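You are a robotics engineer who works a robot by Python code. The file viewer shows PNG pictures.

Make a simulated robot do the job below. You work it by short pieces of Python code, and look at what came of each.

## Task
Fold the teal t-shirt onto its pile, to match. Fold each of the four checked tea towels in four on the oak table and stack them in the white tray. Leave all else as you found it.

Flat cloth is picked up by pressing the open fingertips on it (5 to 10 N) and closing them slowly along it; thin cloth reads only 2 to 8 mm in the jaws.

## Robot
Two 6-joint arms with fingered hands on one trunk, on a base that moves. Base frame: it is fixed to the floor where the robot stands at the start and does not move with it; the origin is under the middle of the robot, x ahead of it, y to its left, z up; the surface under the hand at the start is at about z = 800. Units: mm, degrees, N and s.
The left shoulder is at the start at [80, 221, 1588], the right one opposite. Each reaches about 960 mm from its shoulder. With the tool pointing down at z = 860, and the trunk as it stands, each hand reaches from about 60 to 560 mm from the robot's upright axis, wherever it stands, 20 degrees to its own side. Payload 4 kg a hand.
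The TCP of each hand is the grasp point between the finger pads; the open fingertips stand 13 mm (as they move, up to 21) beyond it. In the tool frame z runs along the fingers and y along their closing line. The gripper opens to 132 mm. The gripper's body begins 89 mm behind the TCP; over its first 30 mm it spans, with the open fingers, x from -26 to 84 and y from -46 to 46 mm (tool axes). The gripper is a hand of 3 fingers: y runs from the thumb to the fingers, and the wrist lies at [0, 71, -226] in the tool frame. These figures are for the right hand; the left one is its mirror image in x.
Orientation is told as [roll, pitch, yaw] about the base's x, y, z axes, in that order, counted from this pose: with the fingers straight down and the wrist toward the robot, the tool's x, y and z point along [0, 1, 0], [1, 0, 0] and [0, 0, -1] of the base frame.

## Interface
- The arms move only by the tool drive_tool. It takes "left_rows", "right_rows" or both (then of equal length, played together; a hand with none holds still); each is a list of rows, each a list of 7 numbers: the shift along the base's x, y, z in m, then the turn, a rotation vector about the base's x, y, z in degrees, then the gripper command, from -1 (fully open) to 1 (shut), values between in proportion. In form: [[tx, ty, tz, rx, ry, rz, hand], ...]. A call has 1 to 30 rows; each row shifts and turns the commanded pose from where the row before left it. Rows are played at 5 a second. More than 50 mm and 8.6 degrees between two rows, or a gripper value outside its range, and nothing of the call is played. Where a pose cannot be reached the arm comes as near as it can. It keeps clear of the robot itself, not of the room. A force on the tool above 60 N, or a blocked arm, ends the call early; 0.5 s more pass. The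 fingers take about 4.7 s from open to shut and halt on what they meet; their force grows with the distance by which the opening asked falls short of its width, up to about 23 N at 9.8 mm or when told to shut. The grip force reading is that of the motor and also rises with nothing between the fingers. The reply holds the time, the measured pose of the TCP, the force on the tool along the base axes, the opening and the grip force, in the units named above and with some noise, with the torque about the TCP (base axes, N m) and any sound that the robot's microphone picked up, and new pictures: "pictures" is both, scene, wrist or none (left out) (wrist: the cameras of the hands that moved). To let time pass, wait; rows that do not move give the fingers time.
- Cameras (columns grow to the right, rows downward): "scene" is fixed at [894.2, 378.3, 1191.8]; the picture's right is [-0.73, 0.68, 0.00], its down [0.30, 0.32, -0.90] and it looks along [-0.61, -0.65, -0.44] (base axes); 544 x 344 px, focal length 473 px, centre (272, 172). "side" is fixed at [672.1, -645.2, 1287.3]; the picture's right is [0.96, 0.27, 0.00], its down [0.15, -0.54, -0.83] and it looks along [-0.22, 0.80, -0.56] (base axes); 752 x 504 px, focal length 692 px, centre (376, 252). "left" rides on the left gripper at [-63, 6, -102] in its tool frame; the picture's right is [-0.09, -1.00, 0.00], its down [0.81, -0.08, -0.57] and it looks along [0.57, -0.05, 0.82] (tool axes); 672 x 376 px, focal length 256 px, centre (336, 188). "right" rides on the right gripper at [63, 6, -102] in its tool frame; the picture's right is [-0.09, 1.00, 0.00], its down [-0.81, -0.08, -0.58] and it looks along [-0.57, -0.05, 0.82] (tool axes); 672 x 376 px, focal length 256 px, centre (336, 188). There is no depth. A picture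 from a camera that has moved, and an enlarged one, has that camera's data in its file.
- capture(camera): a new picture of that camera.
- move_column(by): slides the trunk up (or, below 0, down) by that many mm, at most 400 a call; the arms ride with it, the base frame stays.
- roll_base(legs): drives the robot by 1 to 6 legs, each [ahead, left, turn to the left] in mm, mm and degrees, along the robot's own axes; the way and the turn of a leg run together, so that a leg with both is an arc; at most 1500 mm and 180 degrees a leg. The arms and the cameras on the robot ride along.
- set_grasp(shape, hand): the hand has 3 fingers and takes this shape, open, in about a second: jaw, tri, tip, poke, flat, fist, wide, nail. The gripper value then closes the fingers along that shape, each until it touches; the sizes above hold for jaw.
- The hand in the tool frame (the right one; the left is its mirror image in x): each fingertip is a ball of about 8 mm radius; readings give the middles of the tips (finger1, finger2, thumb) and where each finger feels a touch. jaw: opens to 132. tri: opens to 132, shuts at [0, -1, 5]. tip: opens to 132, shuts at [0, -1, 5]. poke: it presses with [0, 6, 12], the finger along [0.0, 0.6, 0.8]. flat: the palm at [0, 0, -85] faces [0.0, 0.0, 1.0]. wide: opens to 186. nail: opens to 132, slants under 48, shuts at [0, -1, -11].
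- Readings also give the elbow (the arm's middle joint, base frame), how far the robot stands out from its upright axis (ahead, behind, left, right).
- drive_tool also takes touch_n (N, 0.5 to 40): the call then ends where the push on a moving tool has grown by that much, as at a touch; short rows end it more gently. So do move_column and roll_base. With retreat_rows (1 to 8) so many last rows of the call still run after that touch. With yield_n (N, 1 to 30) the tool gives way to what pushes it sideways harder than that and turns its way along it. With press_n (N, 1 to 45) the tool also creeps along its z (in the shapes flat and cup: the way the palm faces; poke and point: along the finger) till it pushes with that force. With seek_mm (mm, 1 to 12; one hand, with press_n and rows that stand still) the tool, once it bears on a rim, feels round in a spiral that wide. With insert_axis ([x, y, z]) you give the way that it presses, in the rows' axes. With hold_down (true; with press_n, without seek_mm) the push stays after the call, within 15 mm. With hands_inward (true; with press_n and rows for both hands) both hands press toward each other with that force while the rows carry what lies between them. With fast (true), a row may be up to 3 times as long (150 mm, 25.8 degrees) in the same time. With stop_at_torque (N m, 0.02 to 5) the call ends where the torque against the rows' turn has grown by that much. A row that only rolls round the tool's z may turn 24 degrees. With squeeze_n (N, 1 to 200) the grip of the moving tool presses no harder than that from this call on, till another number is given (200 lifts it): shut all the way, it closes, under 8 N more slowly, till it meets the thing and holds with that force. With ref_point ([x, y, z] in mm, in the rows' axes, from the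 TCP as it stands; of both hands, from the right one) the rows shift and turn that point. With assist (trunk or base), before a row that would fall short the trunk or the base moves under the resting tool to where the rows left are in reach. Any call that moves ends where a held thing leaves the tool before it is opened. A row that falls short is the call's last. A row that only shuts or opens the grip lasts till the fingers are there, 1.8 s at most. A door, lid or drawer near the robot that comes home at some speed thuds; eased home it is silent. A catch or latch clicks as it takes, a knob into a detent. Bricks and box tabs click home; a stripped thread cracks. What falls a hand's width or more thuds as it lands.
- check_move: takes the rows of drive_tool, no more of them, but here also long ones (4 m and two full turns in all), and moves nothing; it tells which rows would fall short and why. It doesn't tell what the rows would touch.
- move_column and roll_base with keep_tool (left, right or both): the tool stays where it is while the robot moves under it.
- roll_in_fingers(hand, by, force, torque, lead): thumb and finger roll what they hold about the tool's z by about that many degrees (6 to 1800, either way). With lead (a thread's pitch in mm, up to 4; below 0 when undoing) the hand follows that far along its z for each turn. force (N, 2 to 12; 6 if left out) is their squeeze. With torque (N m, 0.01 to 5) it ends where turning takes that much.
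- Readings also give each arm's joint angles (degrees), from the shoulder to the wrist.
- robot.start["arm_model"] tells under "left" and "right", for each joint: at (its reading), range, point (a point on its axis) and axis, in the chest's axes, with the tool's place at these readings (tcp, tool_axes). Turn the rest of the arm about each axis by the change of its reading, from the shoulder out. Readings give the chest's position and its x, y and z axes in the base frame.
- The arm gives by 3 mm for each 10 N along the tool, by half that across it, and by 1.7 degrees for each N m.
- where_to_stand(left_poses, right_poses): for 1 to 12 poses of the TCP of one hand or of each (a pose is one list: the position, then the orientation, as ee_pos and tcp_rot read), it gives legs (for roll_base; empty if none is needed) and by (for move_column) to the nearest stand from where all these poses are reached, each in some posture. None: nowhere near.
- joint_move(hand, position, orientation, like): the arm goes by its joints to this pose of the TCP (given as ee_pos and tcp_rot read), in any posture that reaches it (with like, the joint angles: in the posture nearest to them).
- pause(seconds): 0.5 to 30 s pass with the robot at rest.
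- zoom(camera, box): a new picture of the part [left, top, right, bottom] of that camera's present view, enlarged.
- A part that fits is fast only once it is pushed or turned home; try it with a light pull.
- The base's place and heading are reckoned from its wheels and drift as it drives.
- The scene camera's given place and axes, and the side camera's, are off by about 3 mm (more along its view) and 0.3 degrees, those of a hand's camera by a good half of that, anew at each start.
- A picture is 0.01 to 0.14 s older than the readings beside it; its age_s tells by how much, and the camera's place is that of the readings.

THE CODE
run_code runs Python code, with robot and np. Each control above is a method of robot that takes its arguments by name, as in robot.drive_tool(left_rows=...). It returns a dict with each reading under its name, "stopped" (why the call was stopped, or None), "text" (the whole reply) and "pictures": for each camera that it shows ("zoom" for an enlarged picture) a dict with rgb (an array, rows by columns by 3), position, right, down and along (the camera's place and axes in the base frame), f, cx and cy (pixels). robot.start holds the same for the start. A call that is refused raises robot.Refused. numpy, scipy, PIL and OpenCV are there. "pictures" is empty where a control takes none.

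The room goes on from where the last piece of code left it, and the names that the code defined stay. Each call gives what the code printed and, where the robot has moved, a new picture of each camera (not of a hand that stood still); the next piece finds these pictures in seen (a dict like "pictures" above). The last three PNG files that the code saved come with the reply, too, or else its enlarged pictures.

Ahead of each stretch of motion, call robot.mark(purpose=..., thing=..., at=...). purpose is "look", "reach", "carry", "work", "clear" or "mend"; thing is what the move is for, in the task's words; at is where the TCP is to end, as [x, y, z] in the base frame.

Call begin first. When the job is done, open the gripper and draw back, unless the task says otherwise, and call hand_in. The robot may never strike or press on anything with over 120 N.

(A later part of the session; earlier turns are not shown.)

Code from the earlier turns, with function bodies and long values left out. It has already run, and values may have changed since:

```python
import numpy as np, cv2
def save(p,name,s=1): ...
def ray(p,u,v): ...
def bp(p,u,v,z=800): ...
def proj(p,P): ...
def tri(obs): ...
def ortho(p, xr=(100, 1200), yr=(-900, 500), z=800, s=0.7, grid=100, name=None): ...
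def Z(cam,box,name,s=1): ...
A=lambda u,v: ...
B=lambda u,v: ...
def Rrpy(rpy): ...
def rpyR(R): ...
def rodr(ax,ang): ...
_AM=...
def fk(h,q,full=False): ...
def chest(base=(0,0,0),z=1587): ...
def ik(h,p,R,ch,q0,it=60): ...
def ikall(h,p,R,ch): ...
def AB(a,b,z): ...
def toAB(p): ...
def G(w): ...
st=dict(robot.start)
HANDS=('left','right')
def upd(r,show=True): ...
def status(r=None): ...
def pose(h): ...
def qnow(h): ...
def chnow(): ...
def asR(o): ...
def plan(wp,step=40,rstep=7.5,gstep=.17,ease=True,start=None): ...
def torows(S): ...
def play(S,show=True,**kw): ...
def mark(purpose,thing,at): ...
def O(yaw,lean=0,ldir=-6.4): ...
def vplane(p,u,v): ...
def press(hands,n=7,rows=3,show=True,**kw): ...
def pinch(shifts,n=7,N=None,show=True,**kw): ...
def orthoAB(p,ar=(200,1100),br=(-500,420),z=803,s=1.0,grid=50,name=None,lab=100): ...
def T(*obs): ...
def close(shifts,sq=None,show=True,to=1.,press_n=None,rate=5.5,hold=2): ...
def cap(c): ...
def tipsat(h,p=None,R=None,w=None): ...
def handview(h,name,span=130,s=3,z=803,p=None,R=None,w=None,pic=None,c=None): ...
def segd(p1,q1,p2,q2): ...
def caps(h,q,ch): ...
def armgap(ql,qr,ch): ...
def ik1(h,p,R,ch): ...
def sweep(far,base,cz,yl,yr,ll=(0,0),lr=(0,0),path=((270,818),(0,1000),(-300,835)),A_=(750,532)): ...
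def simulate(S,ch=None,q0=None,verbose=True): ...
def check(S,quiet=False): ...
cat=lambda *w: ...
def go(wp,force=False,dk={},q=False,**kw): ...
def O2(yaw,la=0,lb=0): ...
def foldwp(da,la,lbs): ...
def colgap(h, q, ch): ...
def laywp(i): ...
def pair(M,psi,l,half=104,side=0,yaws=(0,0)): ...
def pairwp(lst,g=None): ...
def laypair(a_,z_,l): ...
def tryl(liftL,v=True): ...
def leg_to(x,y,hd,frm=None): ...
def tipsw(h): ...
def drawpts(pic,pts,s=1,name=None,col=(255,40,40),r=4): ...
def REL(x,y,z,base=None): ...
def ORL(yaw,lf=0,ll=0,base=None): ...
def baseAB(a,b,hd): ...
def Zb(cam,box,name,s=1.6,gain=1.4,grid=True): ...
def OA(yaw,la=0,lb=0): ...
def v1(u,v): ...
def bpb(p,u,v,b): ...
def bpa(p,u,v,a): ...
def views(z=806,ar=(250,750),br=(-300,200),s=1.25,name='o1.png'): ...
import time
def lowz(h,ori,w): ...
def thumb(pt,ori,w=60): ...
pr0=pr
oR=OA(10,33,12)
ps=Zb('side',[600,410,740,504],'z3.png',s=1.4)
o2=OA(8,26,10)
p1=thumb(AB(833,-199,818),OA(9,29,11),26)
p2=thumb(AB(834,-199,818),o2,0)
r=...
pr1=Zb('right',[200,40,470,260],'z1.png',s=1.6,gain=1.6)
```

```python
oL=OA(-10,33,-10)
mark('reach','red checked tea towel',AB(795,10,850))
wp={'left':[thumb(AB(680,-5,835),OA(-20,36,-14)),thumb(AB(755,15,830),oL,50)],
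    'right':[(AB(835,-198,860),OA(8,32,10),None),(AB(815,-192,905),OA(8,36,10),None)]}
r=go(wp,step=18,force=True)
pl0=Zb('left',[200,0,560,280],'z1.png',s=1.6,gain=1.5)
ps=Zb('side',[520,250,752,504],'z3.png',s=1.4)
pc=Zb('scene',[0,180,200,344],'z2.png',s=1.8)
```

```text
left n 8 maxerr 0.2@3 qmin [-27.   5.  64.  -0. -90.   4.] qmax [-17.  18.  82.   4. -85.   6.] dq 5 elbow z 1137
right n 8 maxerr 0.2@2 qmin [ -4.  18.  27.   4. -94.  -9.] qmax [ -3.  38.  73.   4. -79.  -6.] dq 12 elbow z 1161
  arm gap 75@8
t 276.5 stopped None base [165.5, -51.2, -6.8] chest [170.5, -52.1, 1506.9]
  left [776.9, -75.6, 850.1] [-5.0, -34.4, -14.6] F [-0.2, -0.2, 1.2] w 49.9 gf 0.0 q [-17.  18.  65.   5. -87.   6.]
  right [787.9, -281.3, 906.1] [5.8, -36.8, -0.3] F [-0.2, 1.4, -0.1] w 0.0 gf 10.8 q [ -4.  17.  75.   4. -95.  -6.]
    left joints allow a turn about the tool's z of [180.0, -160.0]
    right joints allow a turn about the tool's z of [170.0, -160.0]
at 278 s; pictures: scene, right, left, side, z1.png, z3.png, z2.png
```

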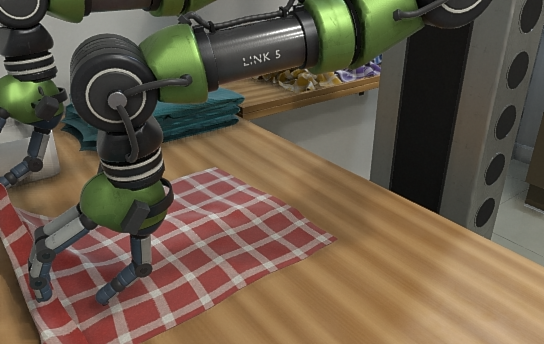

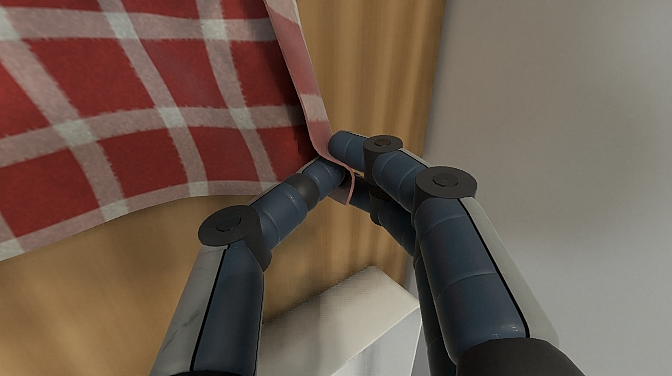

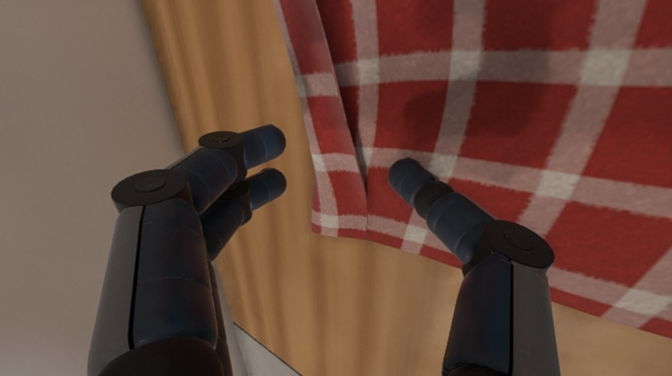

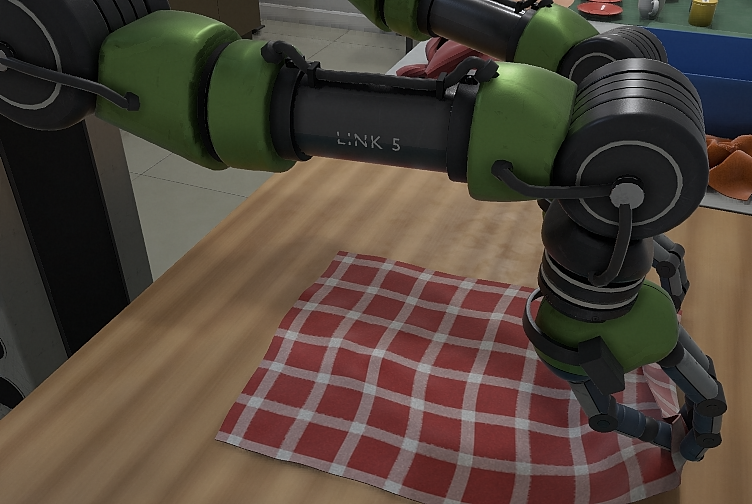

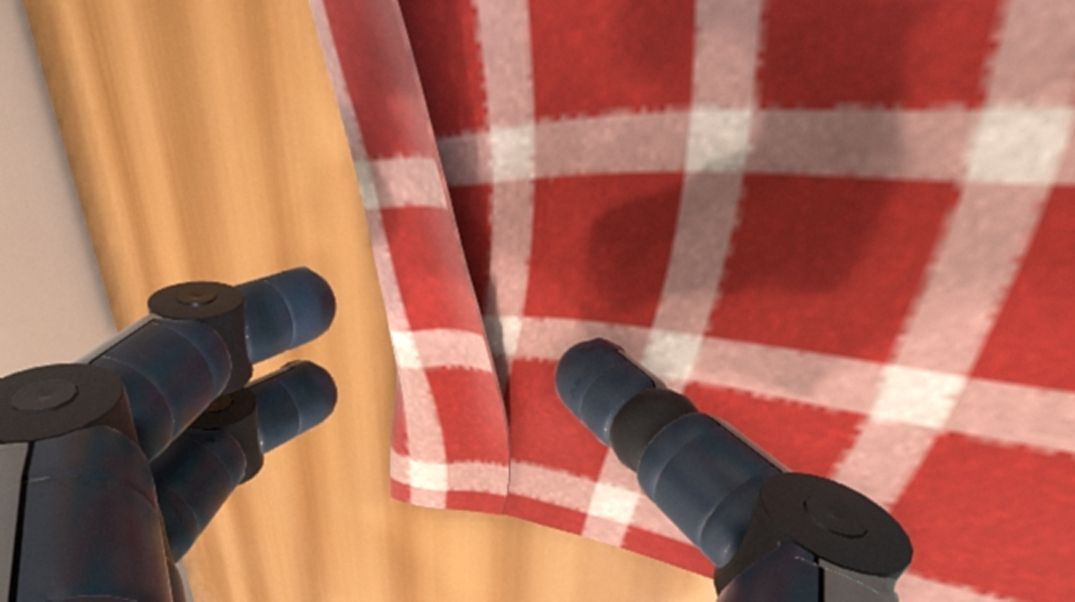

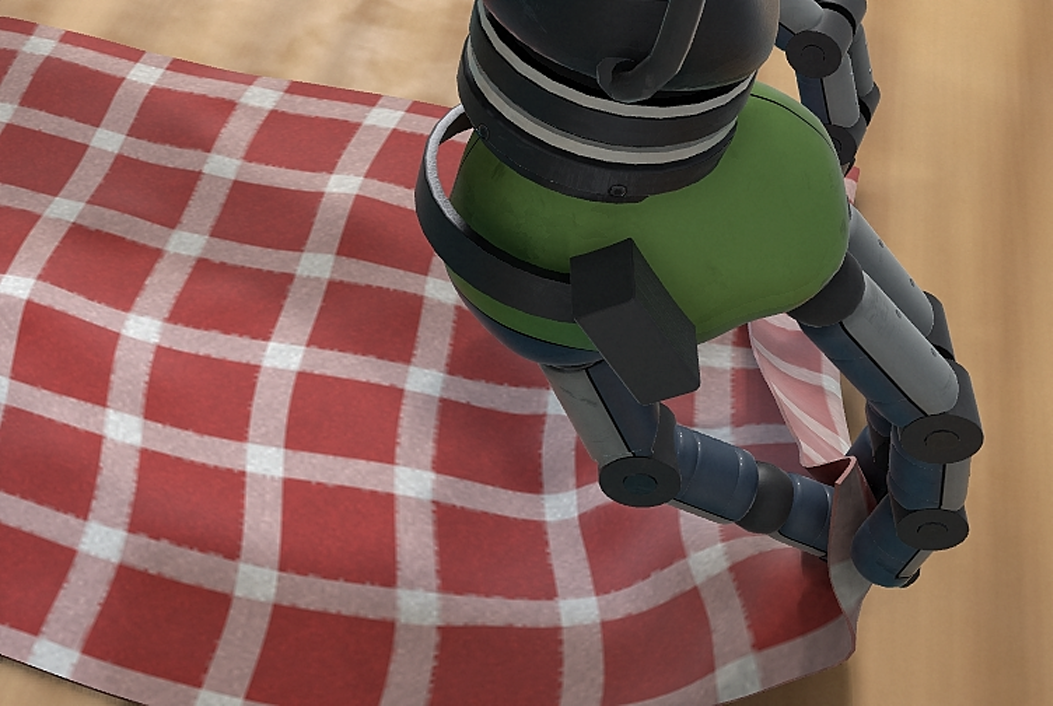

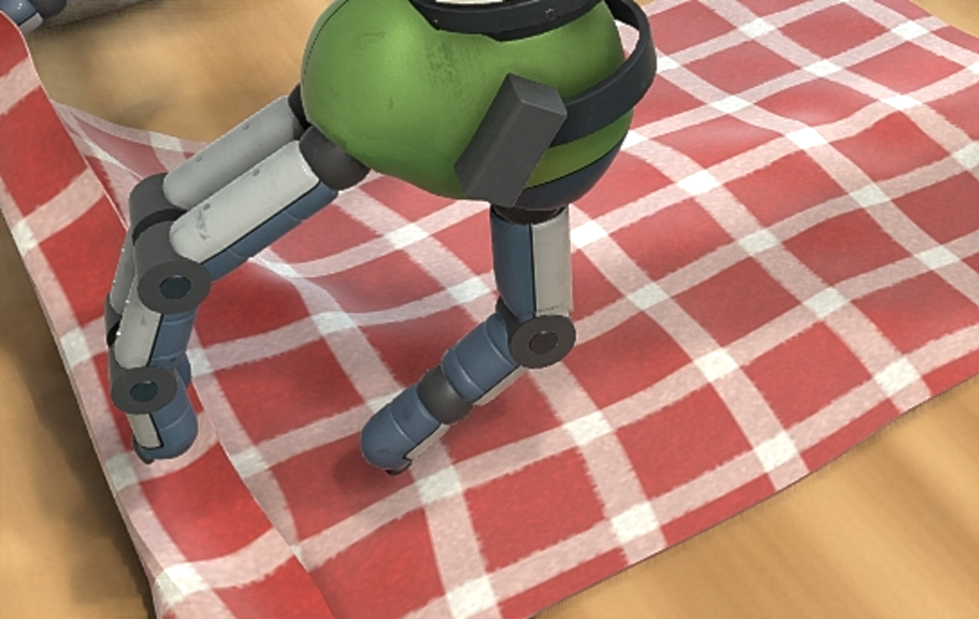

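```python
print(T((pl0,488,350),(pc,296,533)))
for uv in [(200,415),(215,440),(235,468)]: print(uv,T((pl0,443,182),(pc,*uv)))
for z in (806,815,825): print(z,[toAB(bp(pl0,*p,z)).round() for p in [(405,20),(443,182),(488,350),(508,480),(510,512),(392,490),(400,350),(368,185)]])
print([toAB(bp(pl0,*p,804)).round() for p in [(505,150),(505,335),(610,510),(715,575)]])
```

```text
(array([786.1,  23.7, 810.2]), [(18.3, 8.5), (-20.7, -1.9)])
(200, 415) (array([793.8, -23.6, 826.2]), [(6.5, 3.1), (-5.6, -1.7)])
(215, 440) (array([794.6, -21.6, 819.4]), [(19.0, 9.5), (-17.0, -5.1)])
(235, 468) (array([794.9, -19.1, 812. ]), [(33.3, 17.4), (-31.1, -9.5)])
806 [array([820., -61., 806.]), array([809., -23., 806.]), array([794.,  24., 806.]), array([787.,  67., 806.]), array([785.,  80., 806.]), array([837.,  89., 806.]), array([828.,  30., 806.]), array([837., -22., 806.])]
815 [array([813., -59., 815.]), array([803., -23., 815.]), array([789.,  20., 815.]), array([782.,  61., 815.]), array([781.,  72., 815.]), array([829.,  81., 815.]), array([821.,  26., 815.]), array([829., -22., 815.])]
825 [array([805., -57., 825.]), array([796., -24., 825.]), array([784.,  16., 825.]), array([777.,  53., 825.]), array([776.,  64., 825.]), array([820.,  72., 825.]), array([813.,  21., 825.]), array([820., -23., 825.])]
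[array([791., -30., 804.]), array([790.,  19., 804.]), array([753.,  68., 804.]), array([723.,  78., 804.])]
at 278 s; pictures: none, as the robot has not moved
```

```python
oL=OA(-12,32,-15)
r=go({'left':[thumb(AB(775,-24,816),oL,50),thumb(AB(808,-26,814),oL,50),thumb(AB(812,10,814),OA(-10,32,-12),50),thumb(AB(810,58,818),OA(-8,31,-8),50)]},step=14,force=True)
pl0=Zb('left',[200,0,560,280],'z1.png',s=1.6,gain=1.5)
ps=Zb('side',[560,250,752,400],'z3.png',s=1.2)
```

```text
left n 13 maxerr 0.2@12 qmin [-19.  18.  34.   4. -87.   1.] qmax [-11.  35.  64.   8. -74.   6.] dq 7 elbow z 1162
  arm gap 53@5
t 284.3 stopped None base [165.5, -51.2, -6.8] chest [170.9, -52.0, 1506.9]
  left [838.1, -38.8, 838.9] [-4.1, -31.8, -13.4] F [0.0, -0.4, 1.3] w 50.0 gf 0.0 q [-11.  30.  44.   4. -82.   2.]
  right [787.9, -281.2, 906.0] [5.8, -36.8, -0.3] F [0.2, 1.2, -0.2] w 0.0 gf 10.7 q [ -4.  17.  75.   4. -95.  -6.]
    left joints allow a turn about the tool's z of [170.0, -170.0]
at 285 s; pictures: scene, left, side, z1.png, z3.png
```

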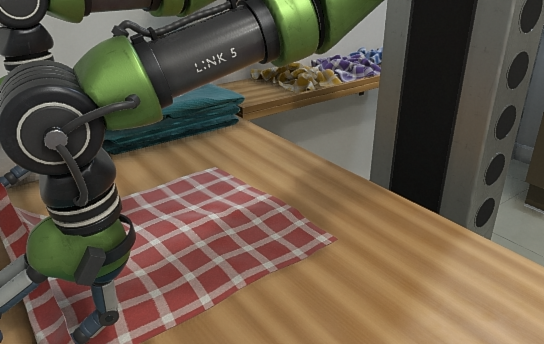

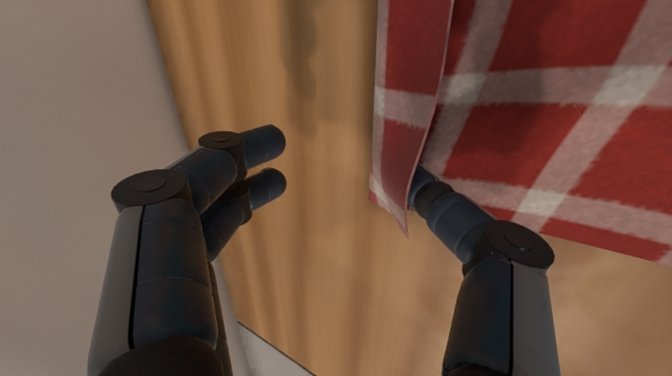

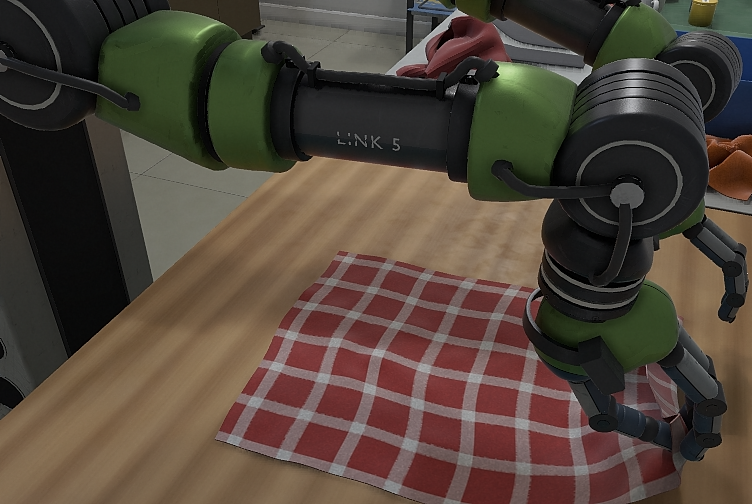

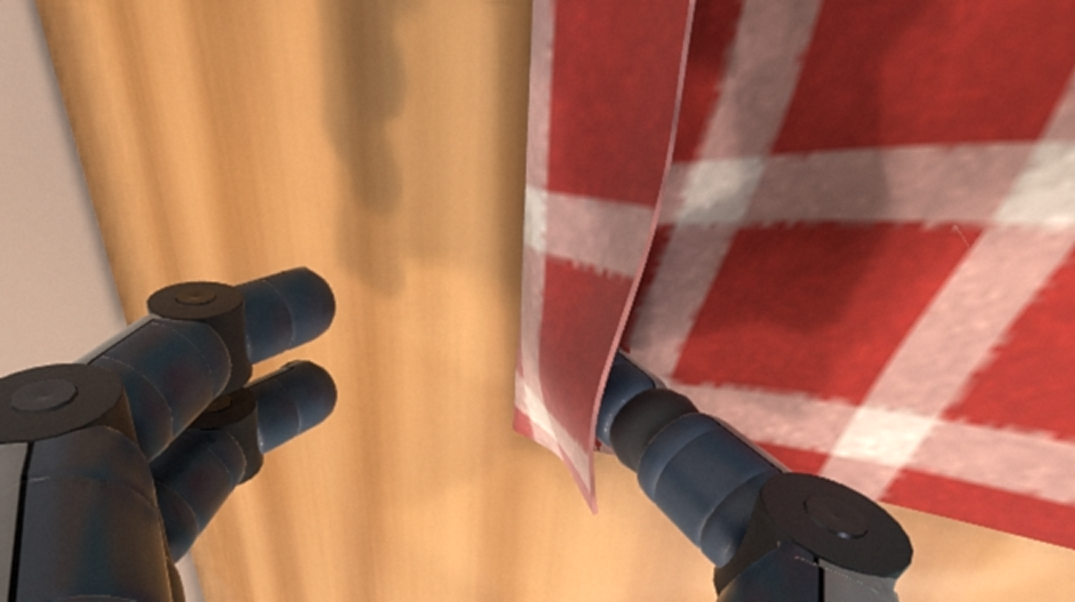

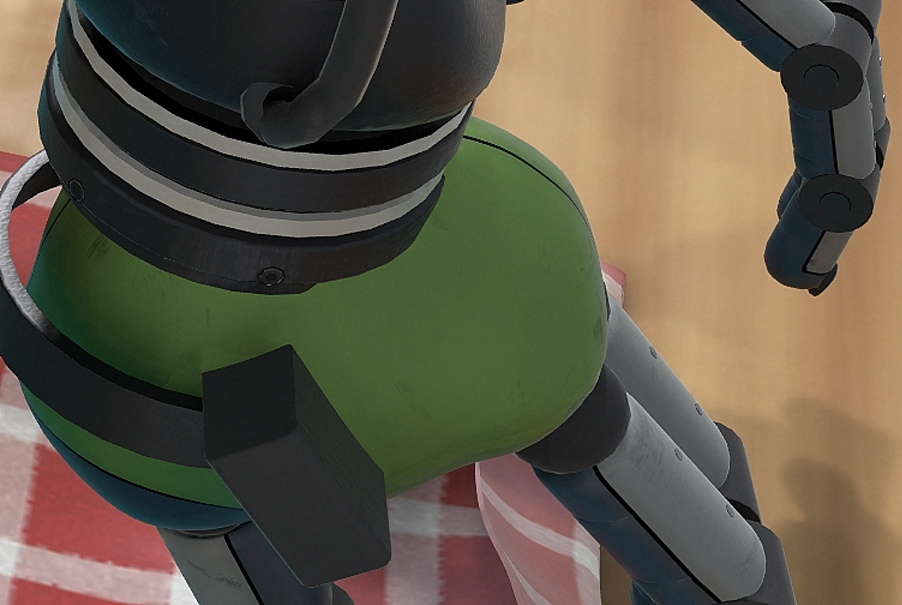

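```python
def close_on_thumb(h,pt,o1,o2,w0,sq=11):
    p1=thumb(pt,o1,w0/2); p2=thumb(pt,o2,0)
    r=go({h:[p1,(p2[0],o2,1.0)]},gstep=.085,dk=dict(squeeze_n=sq),force=True,q=True)
    if r['stopped']: return close({h:[0,0,0]},sq=sq)
    r=robot.drive_tool(**{h+'_rows':[[0,0,0,0,0,0,1.]]*2}); upd(r,False); print(st[h+'_gripper_width'],st[h+'_grasp_force'],st[h+'_fingertips']); return r
r=close_on_thumb('left',AB(812,61,818),OA(-8,28,-8),OA(-8,26,-8),50)
pl0=Zb('left',[200,40,470,260],'z1.png',s=1.6,gain=1.5)
views(z=805,ar=(350,900),br=(-300,200),s=1.25,name='o1.png')
print(toAB(pose('left')[0]),toAB(pose('right')[0]))
```

```text
t 291.1 stopped None base [165.5, -51.2, -6.8] chest [170.9, -52.0, 1506.9]
  left [820.0, -30.4, 825.7] [-4.5, -27.0, -13.2] F [0.3, -0.4, 1.4] w 0.0 gf 0.0 q [-11.  30.  41.   4. -84.   1.]
  right [787.9, -281.2, 906.0] [5.8, -36.8, -0.3] F [0.2, 1.6, -0.2] w 0.0 gf 11.1 q [ -4.  17.  75.   4. -95.  -6.]
    left joints allow a turn about the tool's z of [170.0, -170.0]
0.0 11.7 [[-11.8, 6.1, 5.0], [11.5, 3.9, 7.0], [-0.7, -6.3, 4.5]]
[818.3  60.7 825.6] [ 814.3 -191.6  906. ]
at 293 s; pictures: scene, left, side, z1.png, o1.png
```

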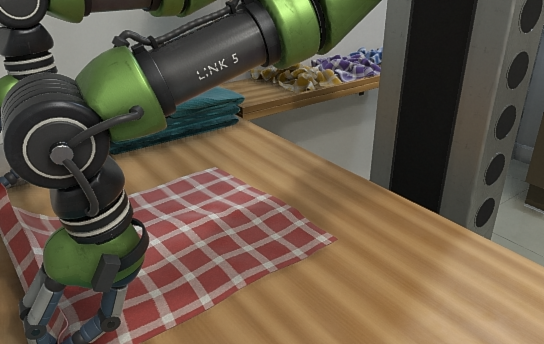

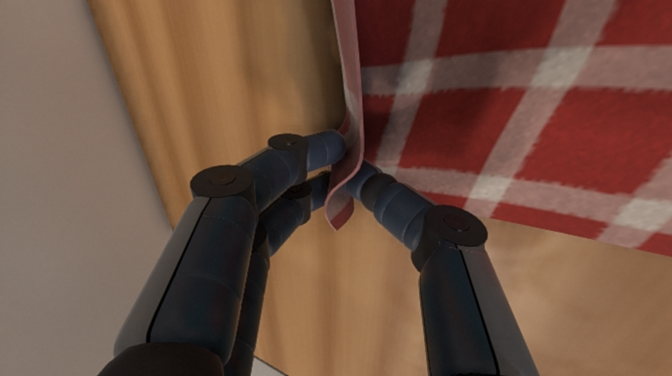

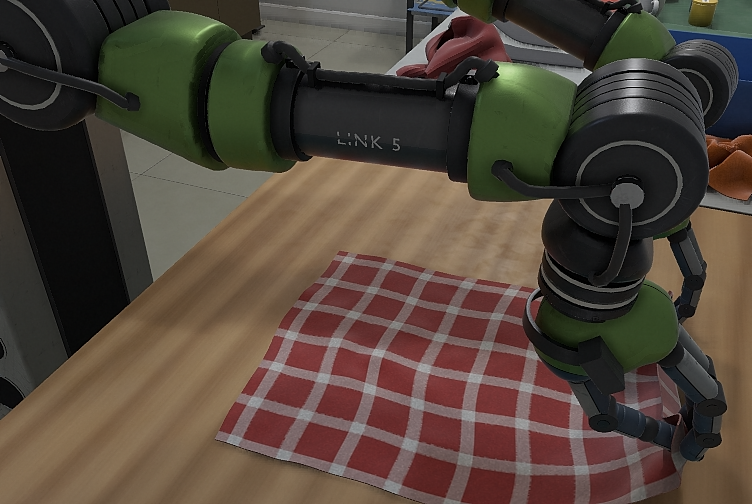

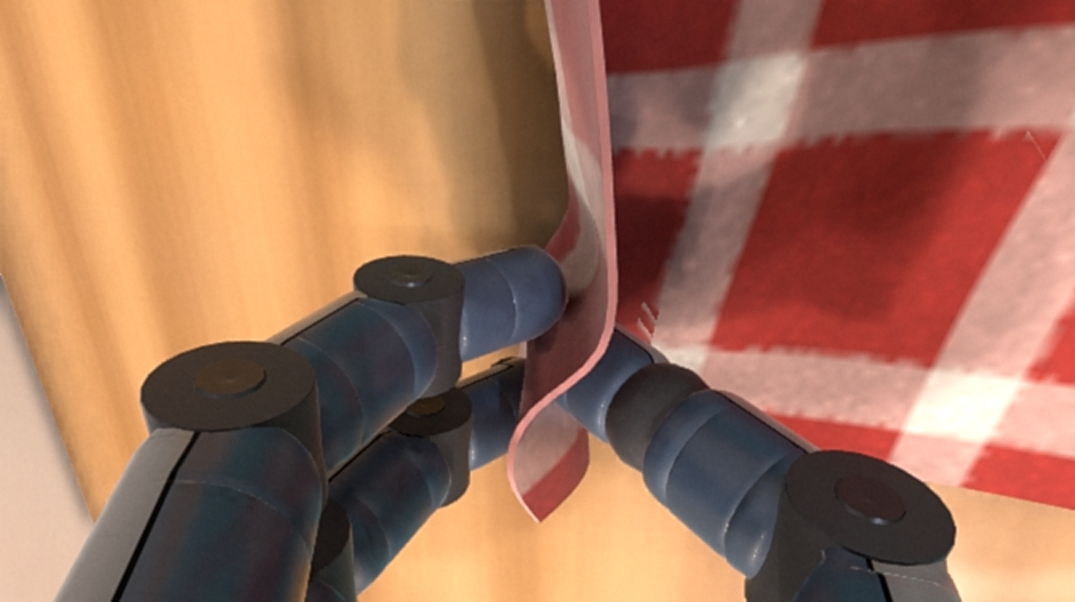

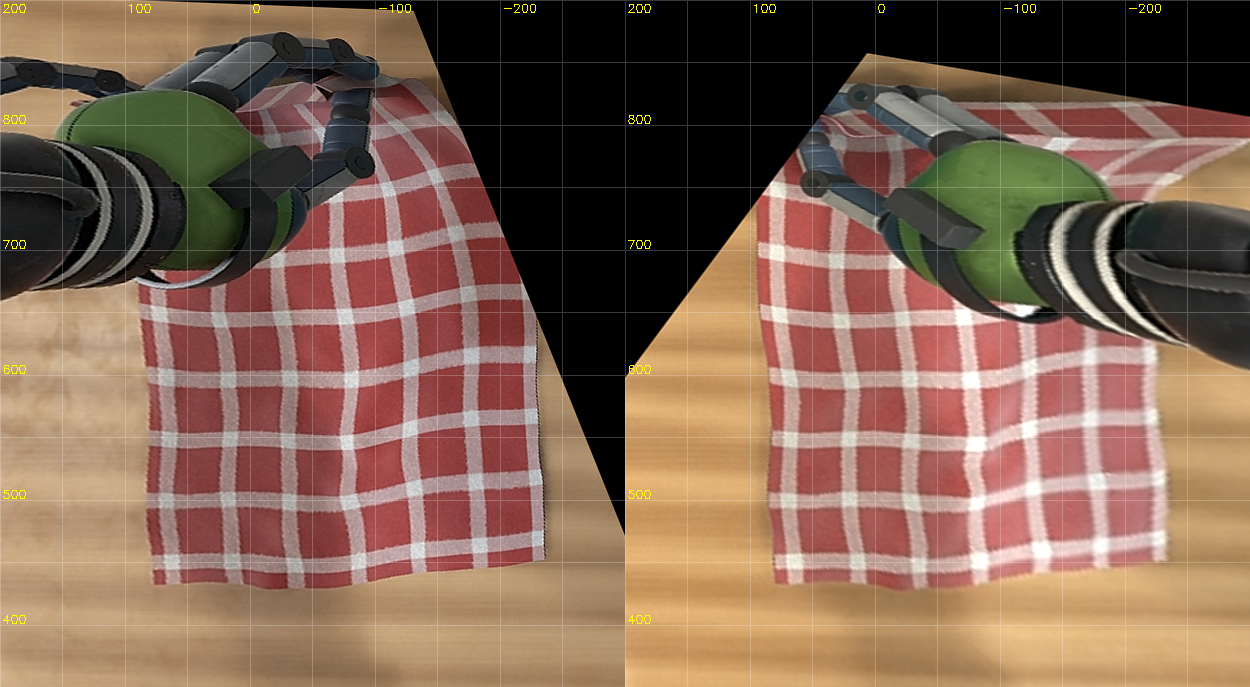

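```python
mark('work','red checked tea towel',AB(468,-215,828))
oLf=OA(-8,30,-8); oRf=OA(6,30,8)
wp={'left':[(AB(785,64,885),oLf,None),(AB(650,62,925),OA(-8,34,-8),None),(AB(540,58,895),OA(-8,32,-8),None),(AB(490,56,858),oLf,None)],
    'right':[(AB(790,-198,905),OA(8,34,10),None),(AB(665,-205,925),OA(6,34,8),None),(AB(556,-210,895),OA(6,32,8),None),(AB(506,-212,858),oRf,None)]}
r=go(wp,step=30,force=True)
views(z=806,ar=(350,750),br=(-300,200),s=1.25,name='o1.png')
ps=Zb('side',[170,190,600,500],'z3.png',s=1.4)
pc=Zb('scene',[60,120,380,344],'z2.png',s=1.8)
```

```text
left n 14 maxerr 0.2@0 qmin [ -30.  -25.   39.    4. -105.    1.] qmax [-11.  32. 113.   7. -83.  21.] dq 14 elbow z 1130
right n 14 maxerr 0.1@2 qmin [  -5.  -26.   74.    4. -105.   -6.] qmax [ -3.  17. 114.   4. -94.  -3.] dq 6 elbow z 1130
  arm gap 114@2
t 296.1 stopped None base [165.5, -51.2, -6.8] chest [167.2, -51.3, 1506.9]
  left [492.4, 1.6, 859.5] [-4.0, -30.8, -13.3] F [-0.2, -2.6, 1.4] w 0.0 gf 10.5 q [-30. -25. 111.   6. -93.  21.]
  right [478.6, -266.7, 859.0] [5.6, -30.7, -2.4] F [-0.2, 2.9, 0.6] w 0.0 gf 10.7 q [ -5. -27. 112.   4. -94.  -3.]
    left joints allow a turn about the tool's z of [210.0, -140.0]
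    right joints allow a turn about the tool's z of [60.0, -170.0]
at 297 s; pictures: scene, right, left, side, o1.png, z3.png, z2.png
```

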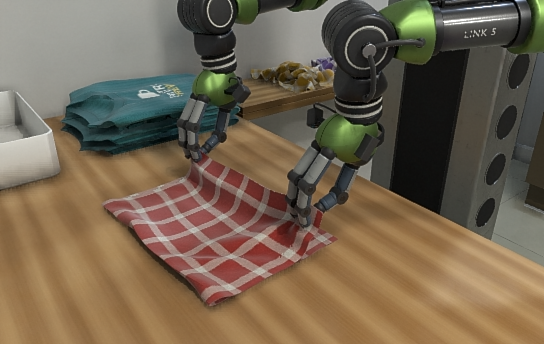

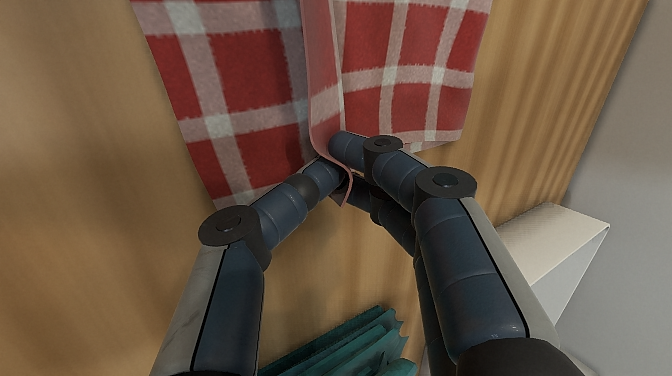

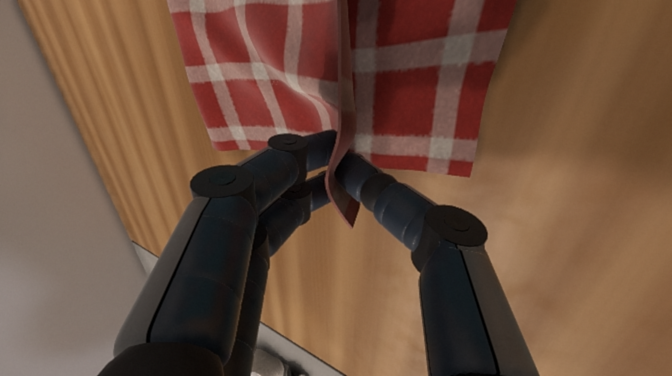

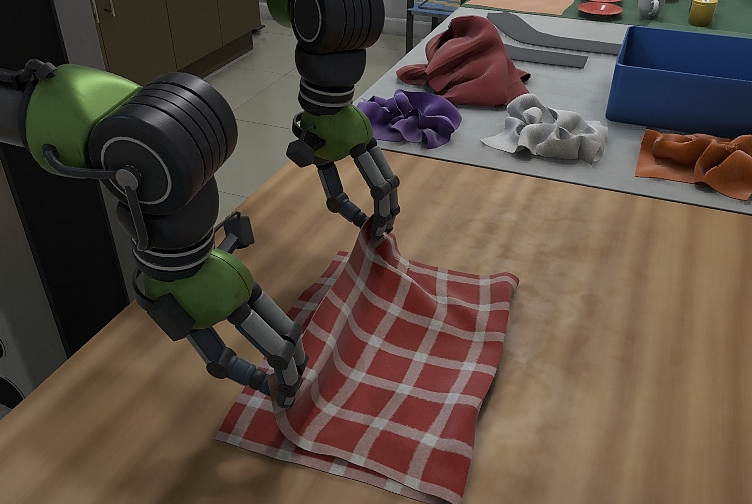

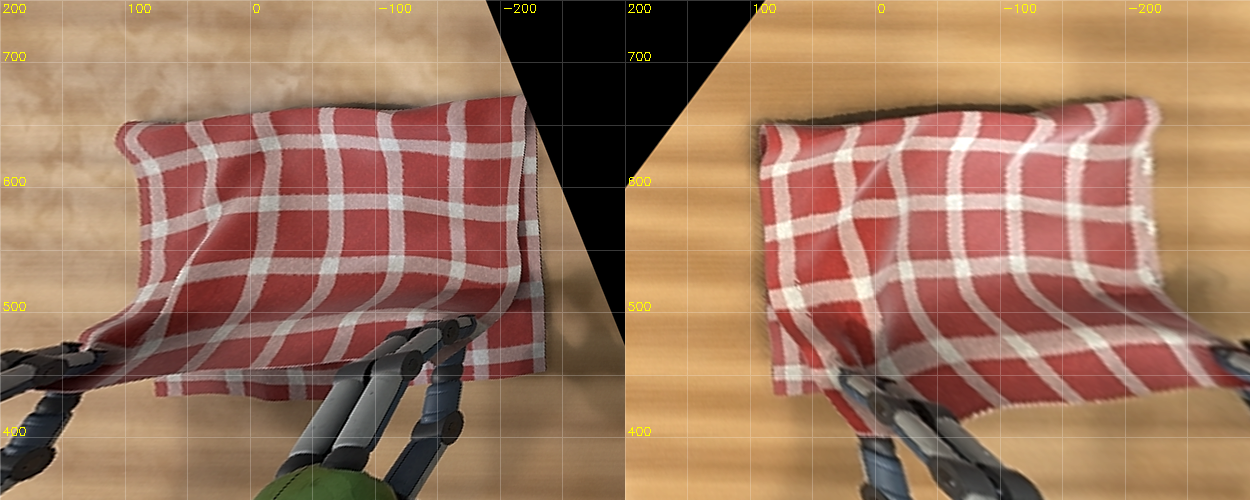

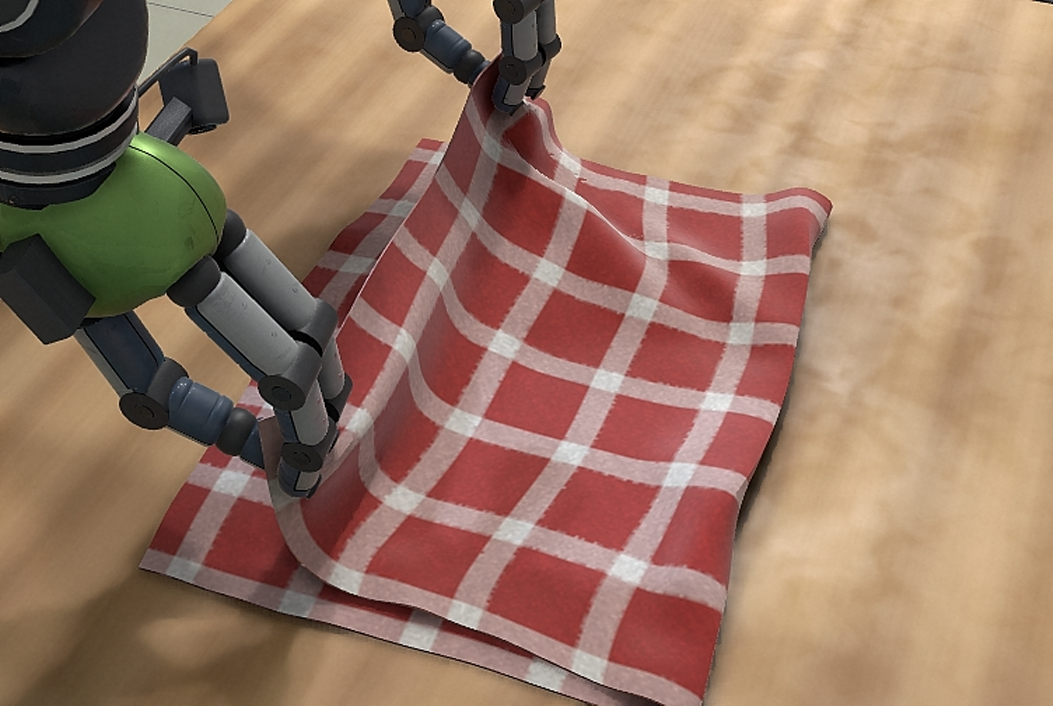

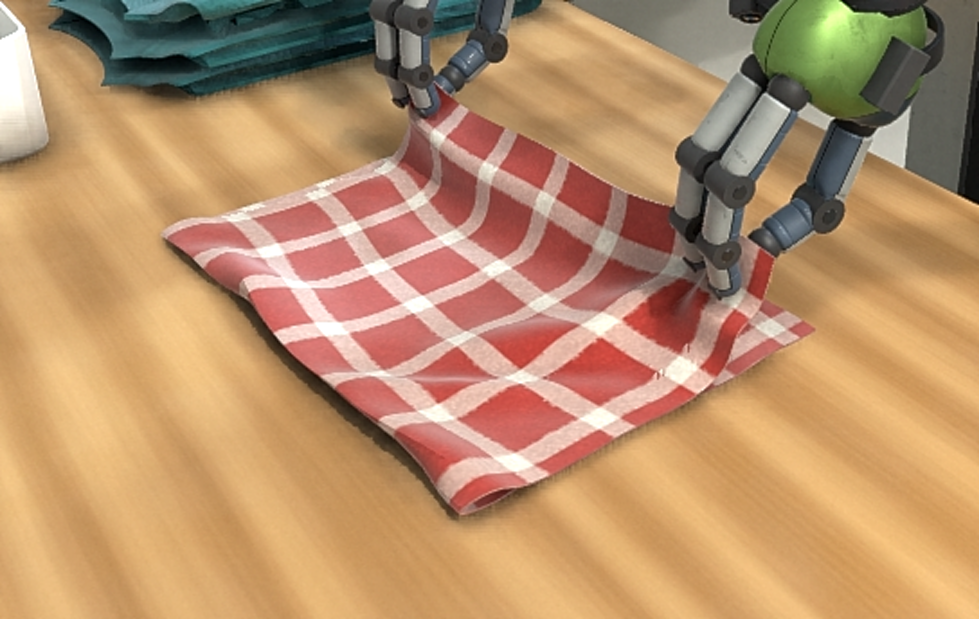

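```python
wp={'left':[(AB(474,51,843),OA(-8,26,-8),None),(AB(461,49,828),OA(-8,22,-8),None)],
    'right':[(AB(487,-215,843),OA(6,26,8),None),(AB(473,-217,828),OA(6,22,8),None)]}
r=go(wp,step=14,force=True,q=True)
mark('clear','red checked tea towel',AB(440,-217,880))
wp={'left':[(AB(444,51,837),OA(-8,20,-8),G(36)),(AB(436,55,885),OA(-8,24,-8),G(55))],
    'right':[(AB(456,-219,837),OA(6,20,8),G(36)),(AB(448,-222,885),OA(6,24,8),G(55))]}
r=go(wp,step=20,gstep=.1,force=True)
views(z=806,ar=(350,750),br=(-300,200),s=1.25,name='o1.png')
ps=Zb('side',[170,190,600,500],'z3.png',s=1.4)
pc=Zb('scene',[60,120,380,344],'z2.png',s=1.8)
```

```text
t 303.3 stopped None base [165.5, -51.2, -6.8] chest [167.2, -51.4, 1506.9]
  left [464.4, -2.4, 826.6] [-5.3, -22.5, -13.2] F [-0.2, -1.6, 1.0] w 0.0 gf 11.0 q [-31. -23. 105.  11. -96.  22.]
  right [446.8, -269.3, 827.0] [5.5, -22.8, -1.3] F [0.4, 1.9, 0.5] w 0.0 gf 10.7 q [ -4. -26. 107.   4. -98.  -5.]
    left joints allow a turn about the tool's z of [210.0, -130.0]
    right joints allow a turn about the tool's z of [50.0, -190.0]
left n 10 maxerr 0.1@10 qmin [ -35.  -29.  104.   11. -101.   21.] qmax [-31. -22. 118.  12. -97.  26.] dq 4 elbow z 1146
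right n 10 maxerr 0.1@10 qmin [  -4.  -32.  106.    4. -104.   -5.] qmax [ -2. -25. 120.   4. -99.  -5.] dq 4 elbow z 1151
  arm gap 116@1
t 306.0 stopped None base [165.5, -51.2, -6.8] chest [166.9, -51.2, 1506.9]
  left [438.9, 6.7, 885.4] [-4.7, -25.0, -13.3] F [-0.6, -0.1, 0.8] w 54.2 gf 0.1 q [ -35.  -30.  119.   11. -101.   27.]
  right [420.3, -270.6, 884.4] [6.0, -24.3, -1.4] F [-0.4, 0.9, -0.1] w 54.4 gf 0.0 q [  -2.  -32.  120.    4. -104.   -6.]
    left joints allow a turn about the tool's z of [210.0, -120.0]
    right joints allow a turn about the tool's z of [30.0, -170.0]
at 306 s; pictures: scene, right, left, side, o1.png, z3.png, z2.png
```

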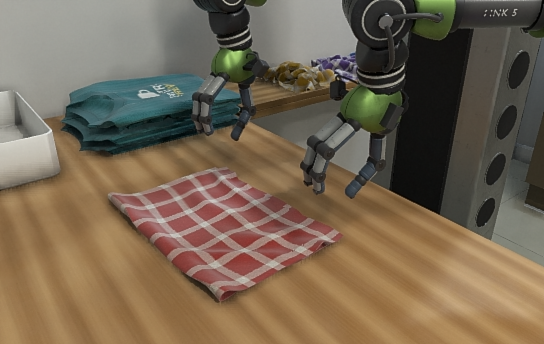

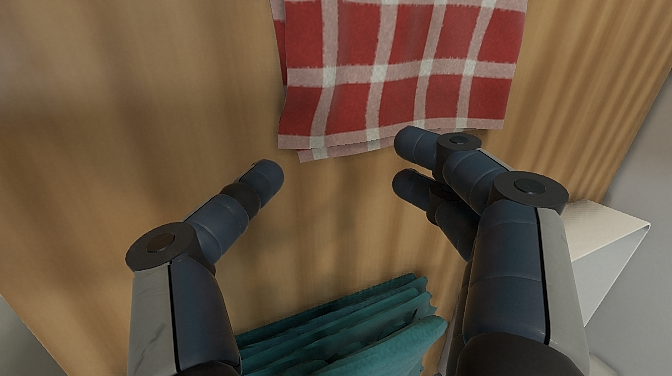

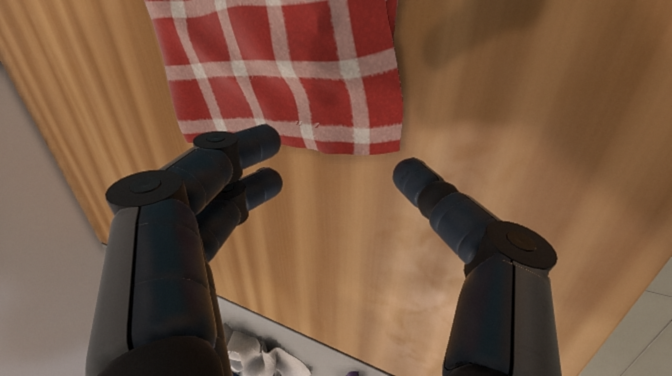

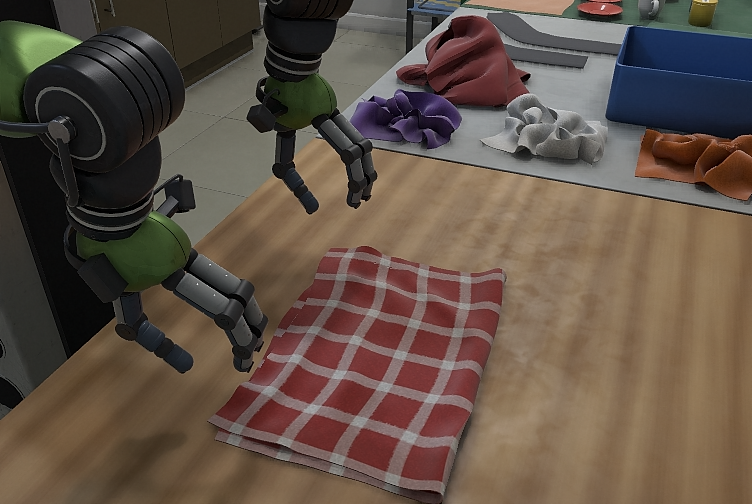

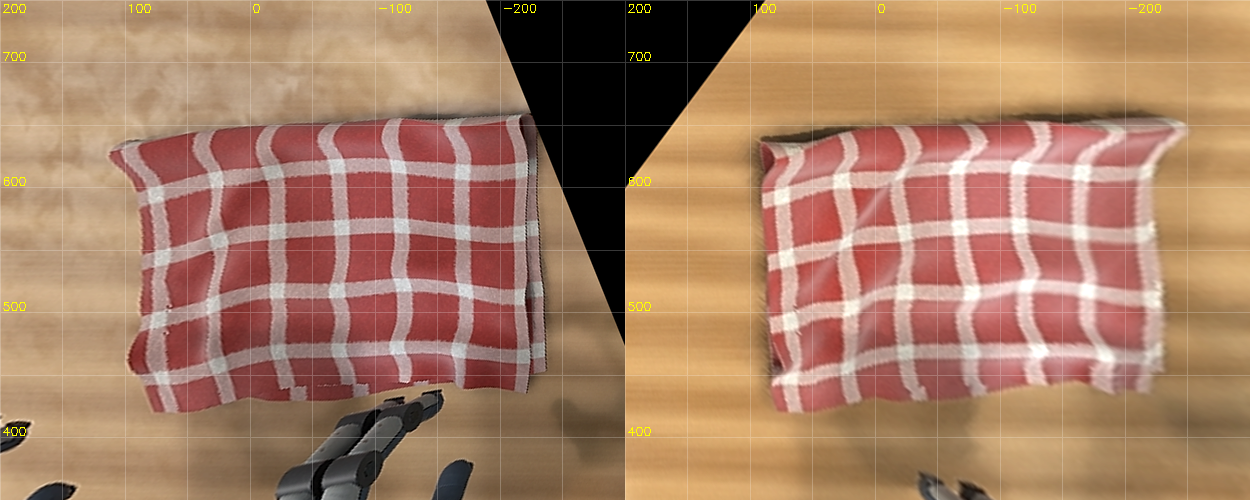

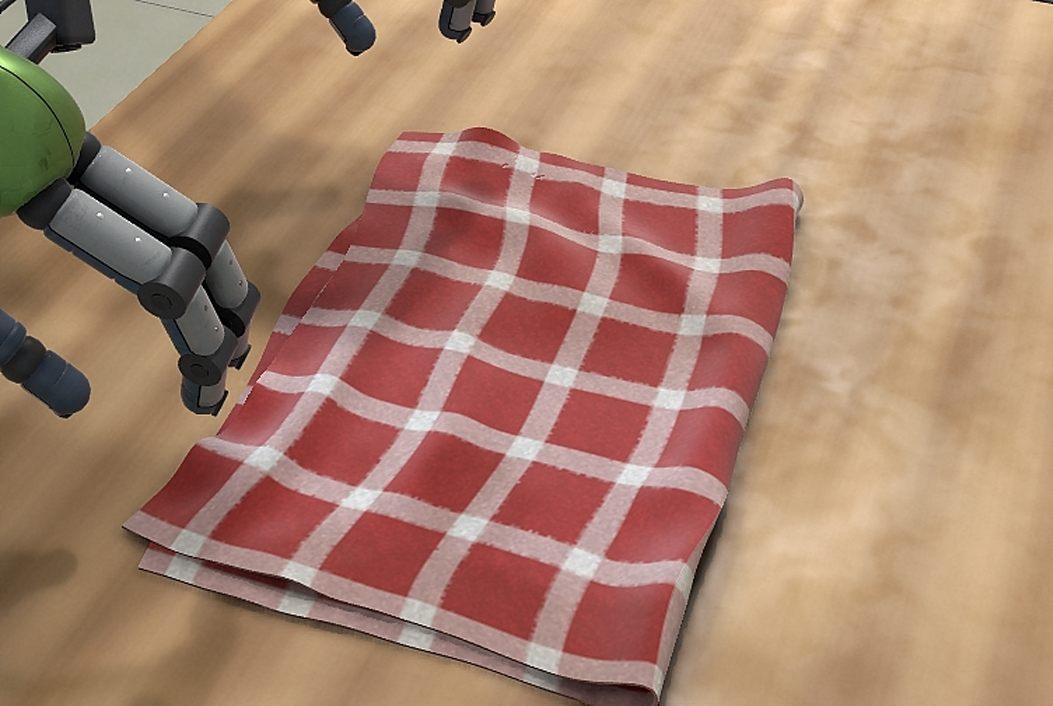

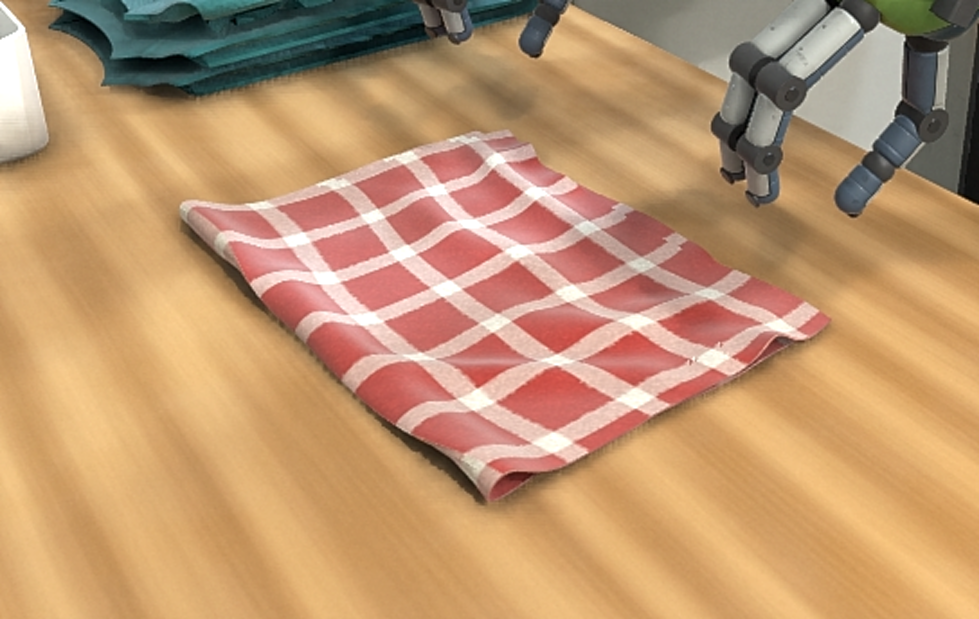

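```python
print(toAB(np.array([165.5,-51.2,0])))
t=time.time(); q,e=ik('left',AB(600,60,820),asR(OA(-90,5,0)),chnow(),qnow('left')); print(time.time()-t,q,e)
```

```text
[170.2 -32.4   0. ]
0.003259420394897461 [-30.7   2.4  78.8 -36.3 -99.  -57.2] 0.00462820674355175
at 306 s; pictures: none, as the robot has not moved
```

```python
import itertools
def ikseed(h,p,R,ch):
    best=None
    for q0 in ([0,0,80,0,-90,0],[0,0,80,-30,-90,-70],[0,0,80,30,-90,70],[0,0,80,-20,-70,-150],[0,0,80,20,-70,150]):
        q,e=ik(h,p,R,ch,q0,30)
        if e<1 and abs(q[3])<100 and q[4]<-15 and q[2]>12: return q
    return None
def evalpath(P,ch):
    """P: {hand:[(pos,ori)]}; returns min gap, margin"""
    Q={}
    for h,l in P.items():
        q=ikseed(h,l[0][0],asR(l[0][1]),ch)
        if q is None: return None
        Q[h]=[q]
        for p,o in l[1:]:
            q,e=ik(h,p,asR(o),ch,q,30)
            if e>1 or q[2]<12: return None
            Q[h].append(q)
    g=min(armgap(a,b,ch) for a,b in zip(Q['left'],Q['right']))
    c=min(colgap(h,q,ch) for h in Q for q in Q[h])
    m=min(min((np.array(_AM[h]['hi'])-q).min(),(q-np.array(_AM[h]['lo'])).min()) for h in Q for q in Q[h])
    return g,c,m,Q
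res=[]
t=time.time()
for dirn in ('LR','RL'):
    if dirn=='LR': near=[(455,62,818),(462,-70,900),(472,-195,826)]; far=[(605,66,818),(613,-68,900),(622,-192,826)]
    else: near=[(475,-205,818),(465,-75,900),(455,48,826)]; far=[(625,-200,818),(615,-70,900),(605,52,826)]
    for fh in HANDS:
        nh='left' if fh=='right' else 'right'
        for bs in [(170,-32,-6.8)]+([(170,-32,-30),(170,0,-45)] if fh=='left' else [(170,-100,15),(170,-150,30)]):
            for z in (1507,1570):
                ch=chest(baseAB(*bs),z)
                for yf,yn in itertools.product((90,-90),(90,-90)):
                    best=None
                    for (laf,lan,lbs) in [(-5,15,0),(0,20,0),(5,25,0),(0,20,8),(0,20,-8)]:
                        P={fh:[(AB(*p),OA(yf,laf,lbs)) for p in far],nh:[(AB(*p),OA(yn,lan,lbs)) for p in near]}
                        r=evalpath(P,ch)
                        if r and (best is None or r[0]>best[0]): best=(round(r[0]),round(r[1]),round(r[2]),laf,lan,lbs)
                    if best and best[0]>0: res.append((best,dirn,fh,bs,z,yf,yn))
print(time.time()-t)
for x in sorted(res,key=lambda x:-x[0][0]): print(x)
```

```text
8.622019529342651
((55, 29, 29, -5, 15, 0), 'LR', 'left', (170, -32, -6.8), 1507, 90, -90)
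((55, 31, 16, -5, 15, 0), 'LR', 'left', (170, -32, -6.8), 1570, 90, -90)
((55, 92, 36, -5, 15, 0), 'LR', 'left', (170, -32, -30), 1570, 90, -90)
((55, 21, 29, -5, 15, 0), 'RL', 'left', (170, -32, -6.8), 1507, 90, -90)
((55, 92, 37, -5, 15, 0), 'RL', 'left', (170, -32, -30), 1570, 90, -90)
((55, 54, 35, -5, 15, 0), 'RL', 'left', (170, 0, -45), 1570, 90, -90)
((54, 38, 32, 5, 25, 0), 'LR', 'left', (170, -32, -30), 1507, 90, -90)
((54, 14, 35, 0, 20, 8), 'LR', 'left', (170, 0, -45), 1507, 90, -90)
((54, 40, 31, 0, 20, 0), 'LR', 'left', (170, 0, -45), 1570, 90, -90)
((54, 91, 34, -5, 15, 0), 'LR', 'right', (170, -32, -6.8), 1570, -90, 90)
((54, 73, 35, 0, 20, -8), 'LR', 'right', (170, -100, 15), 1507, -90, 90)
((54, 88, 37, -5, 15, 0), 'LR', 'right', (170, -100, 15), 1570, -90, 90)
((54, 39, 34, 0, 20, -8), 'LR', 'right', (170, -150, 30), 1507, -90, 90)
((54, 75, 37, -5, 15, 0), 'LR', 'right', (170, -150, 30), 1570, -90, 90)
((54, 50, 24, 0, 20, -8), 'RL', 'left', (170, -32, -6.8), 1570, 90, -90)
((54, 54, 33, 0, 20, 0), 'RL', 'left', (170, -32, -30), 1507, 90, -90)
((54, 15, 35, 0, 20, 8), 'RL', 'left', (170, 0, -45), 1507, 90, -90)
((54, 101, 35, -5, 15, 0), 'RL', 'right', (170, -32, -6.8), 1570, -90, 90)
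((54, 92, 37, -5, 15, 0), 'RL', 'right', (170, -100, 15), 1570, -90, 90)
((54, 81, 37, -5, 15, 0), 'RL', 'right', (170, -150, 30), 1570, -90, 90)
((53, 76, 31, 0, 20, -8), 'LR', 'right', (170, -32, -6.8), 1507, -90, 90)
((53, 89, 31, 0, 20, -8), 'RL', 'right', (170, -32, -6.8), 1507, -90, 90)
((53, 80, 34, 0, 20, -8), 'RL', 'right', (170, -100, 15), 1507, -90, 90)
((53, 42, 35, 0, 20, -8), 'RL', 'right', (170, -150, 30), 1507, -90, 90)
((17, 88, 5, 5, 25, 0), 'LR', 'left', (170, -32, -30), 1570, -90, -90)
((17, 64, 3, 5, 25, 0), 'LR', 'left', (170, 0, -45), 1570, -90, -90)
((17, 87, 5, 5, 25, 0), 'LR', 'right', (170, -100, 15), 1570, 90, 90)
((17, 88, 2, 5, 25, 0), 'LR', 'right', (170, -150, 30), 1570, 90, 90)
((17, 68, 3, 5, 25, 0), 'RL', 'left', (170, 0, -45), 1570, -90, -90)
((17, 94, 5, 5, 25, 0), 'RL', 'right', (170, -100, 15), 1570, 90, 90)
((17, 89, 3, 5, 25, 0), 'RL', 'right', (170, -150, 30), 1570, 90, 90)
((12, 64, 2, 0, 20, -8), 'LR', 'left', (170, -32, -6.8), 1507, -90, -90)
((12, 96, 8, 0, 20, -8), 'RL', 'left', (170, -32, -30), 1570, -90, -90)
((10, 110, 14, 0, 20, 8), 'RL', 'right', (170, -32, -6.8), 1570, 90, 90)
((5, 106, 6, 5, 25, 0), 'LR', 'left', (170, -32, -6.8), 1570, 90, 90)
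((3, 102, 6, 5, 25, 0), 'RL', 'left', (170, -32, -6.8), 1570, 90, 90)
((2, 44, 19, 5, 25, 0), 'RL', 'right', (170, -150, 30), 1570, -90, -90)
((1, 59, 14, 5, 25, 0), 'LR', 'left', (170, -32, -30), 1570, 90, 90)
at 306 s; pictures: none, as the robot has not moved
```

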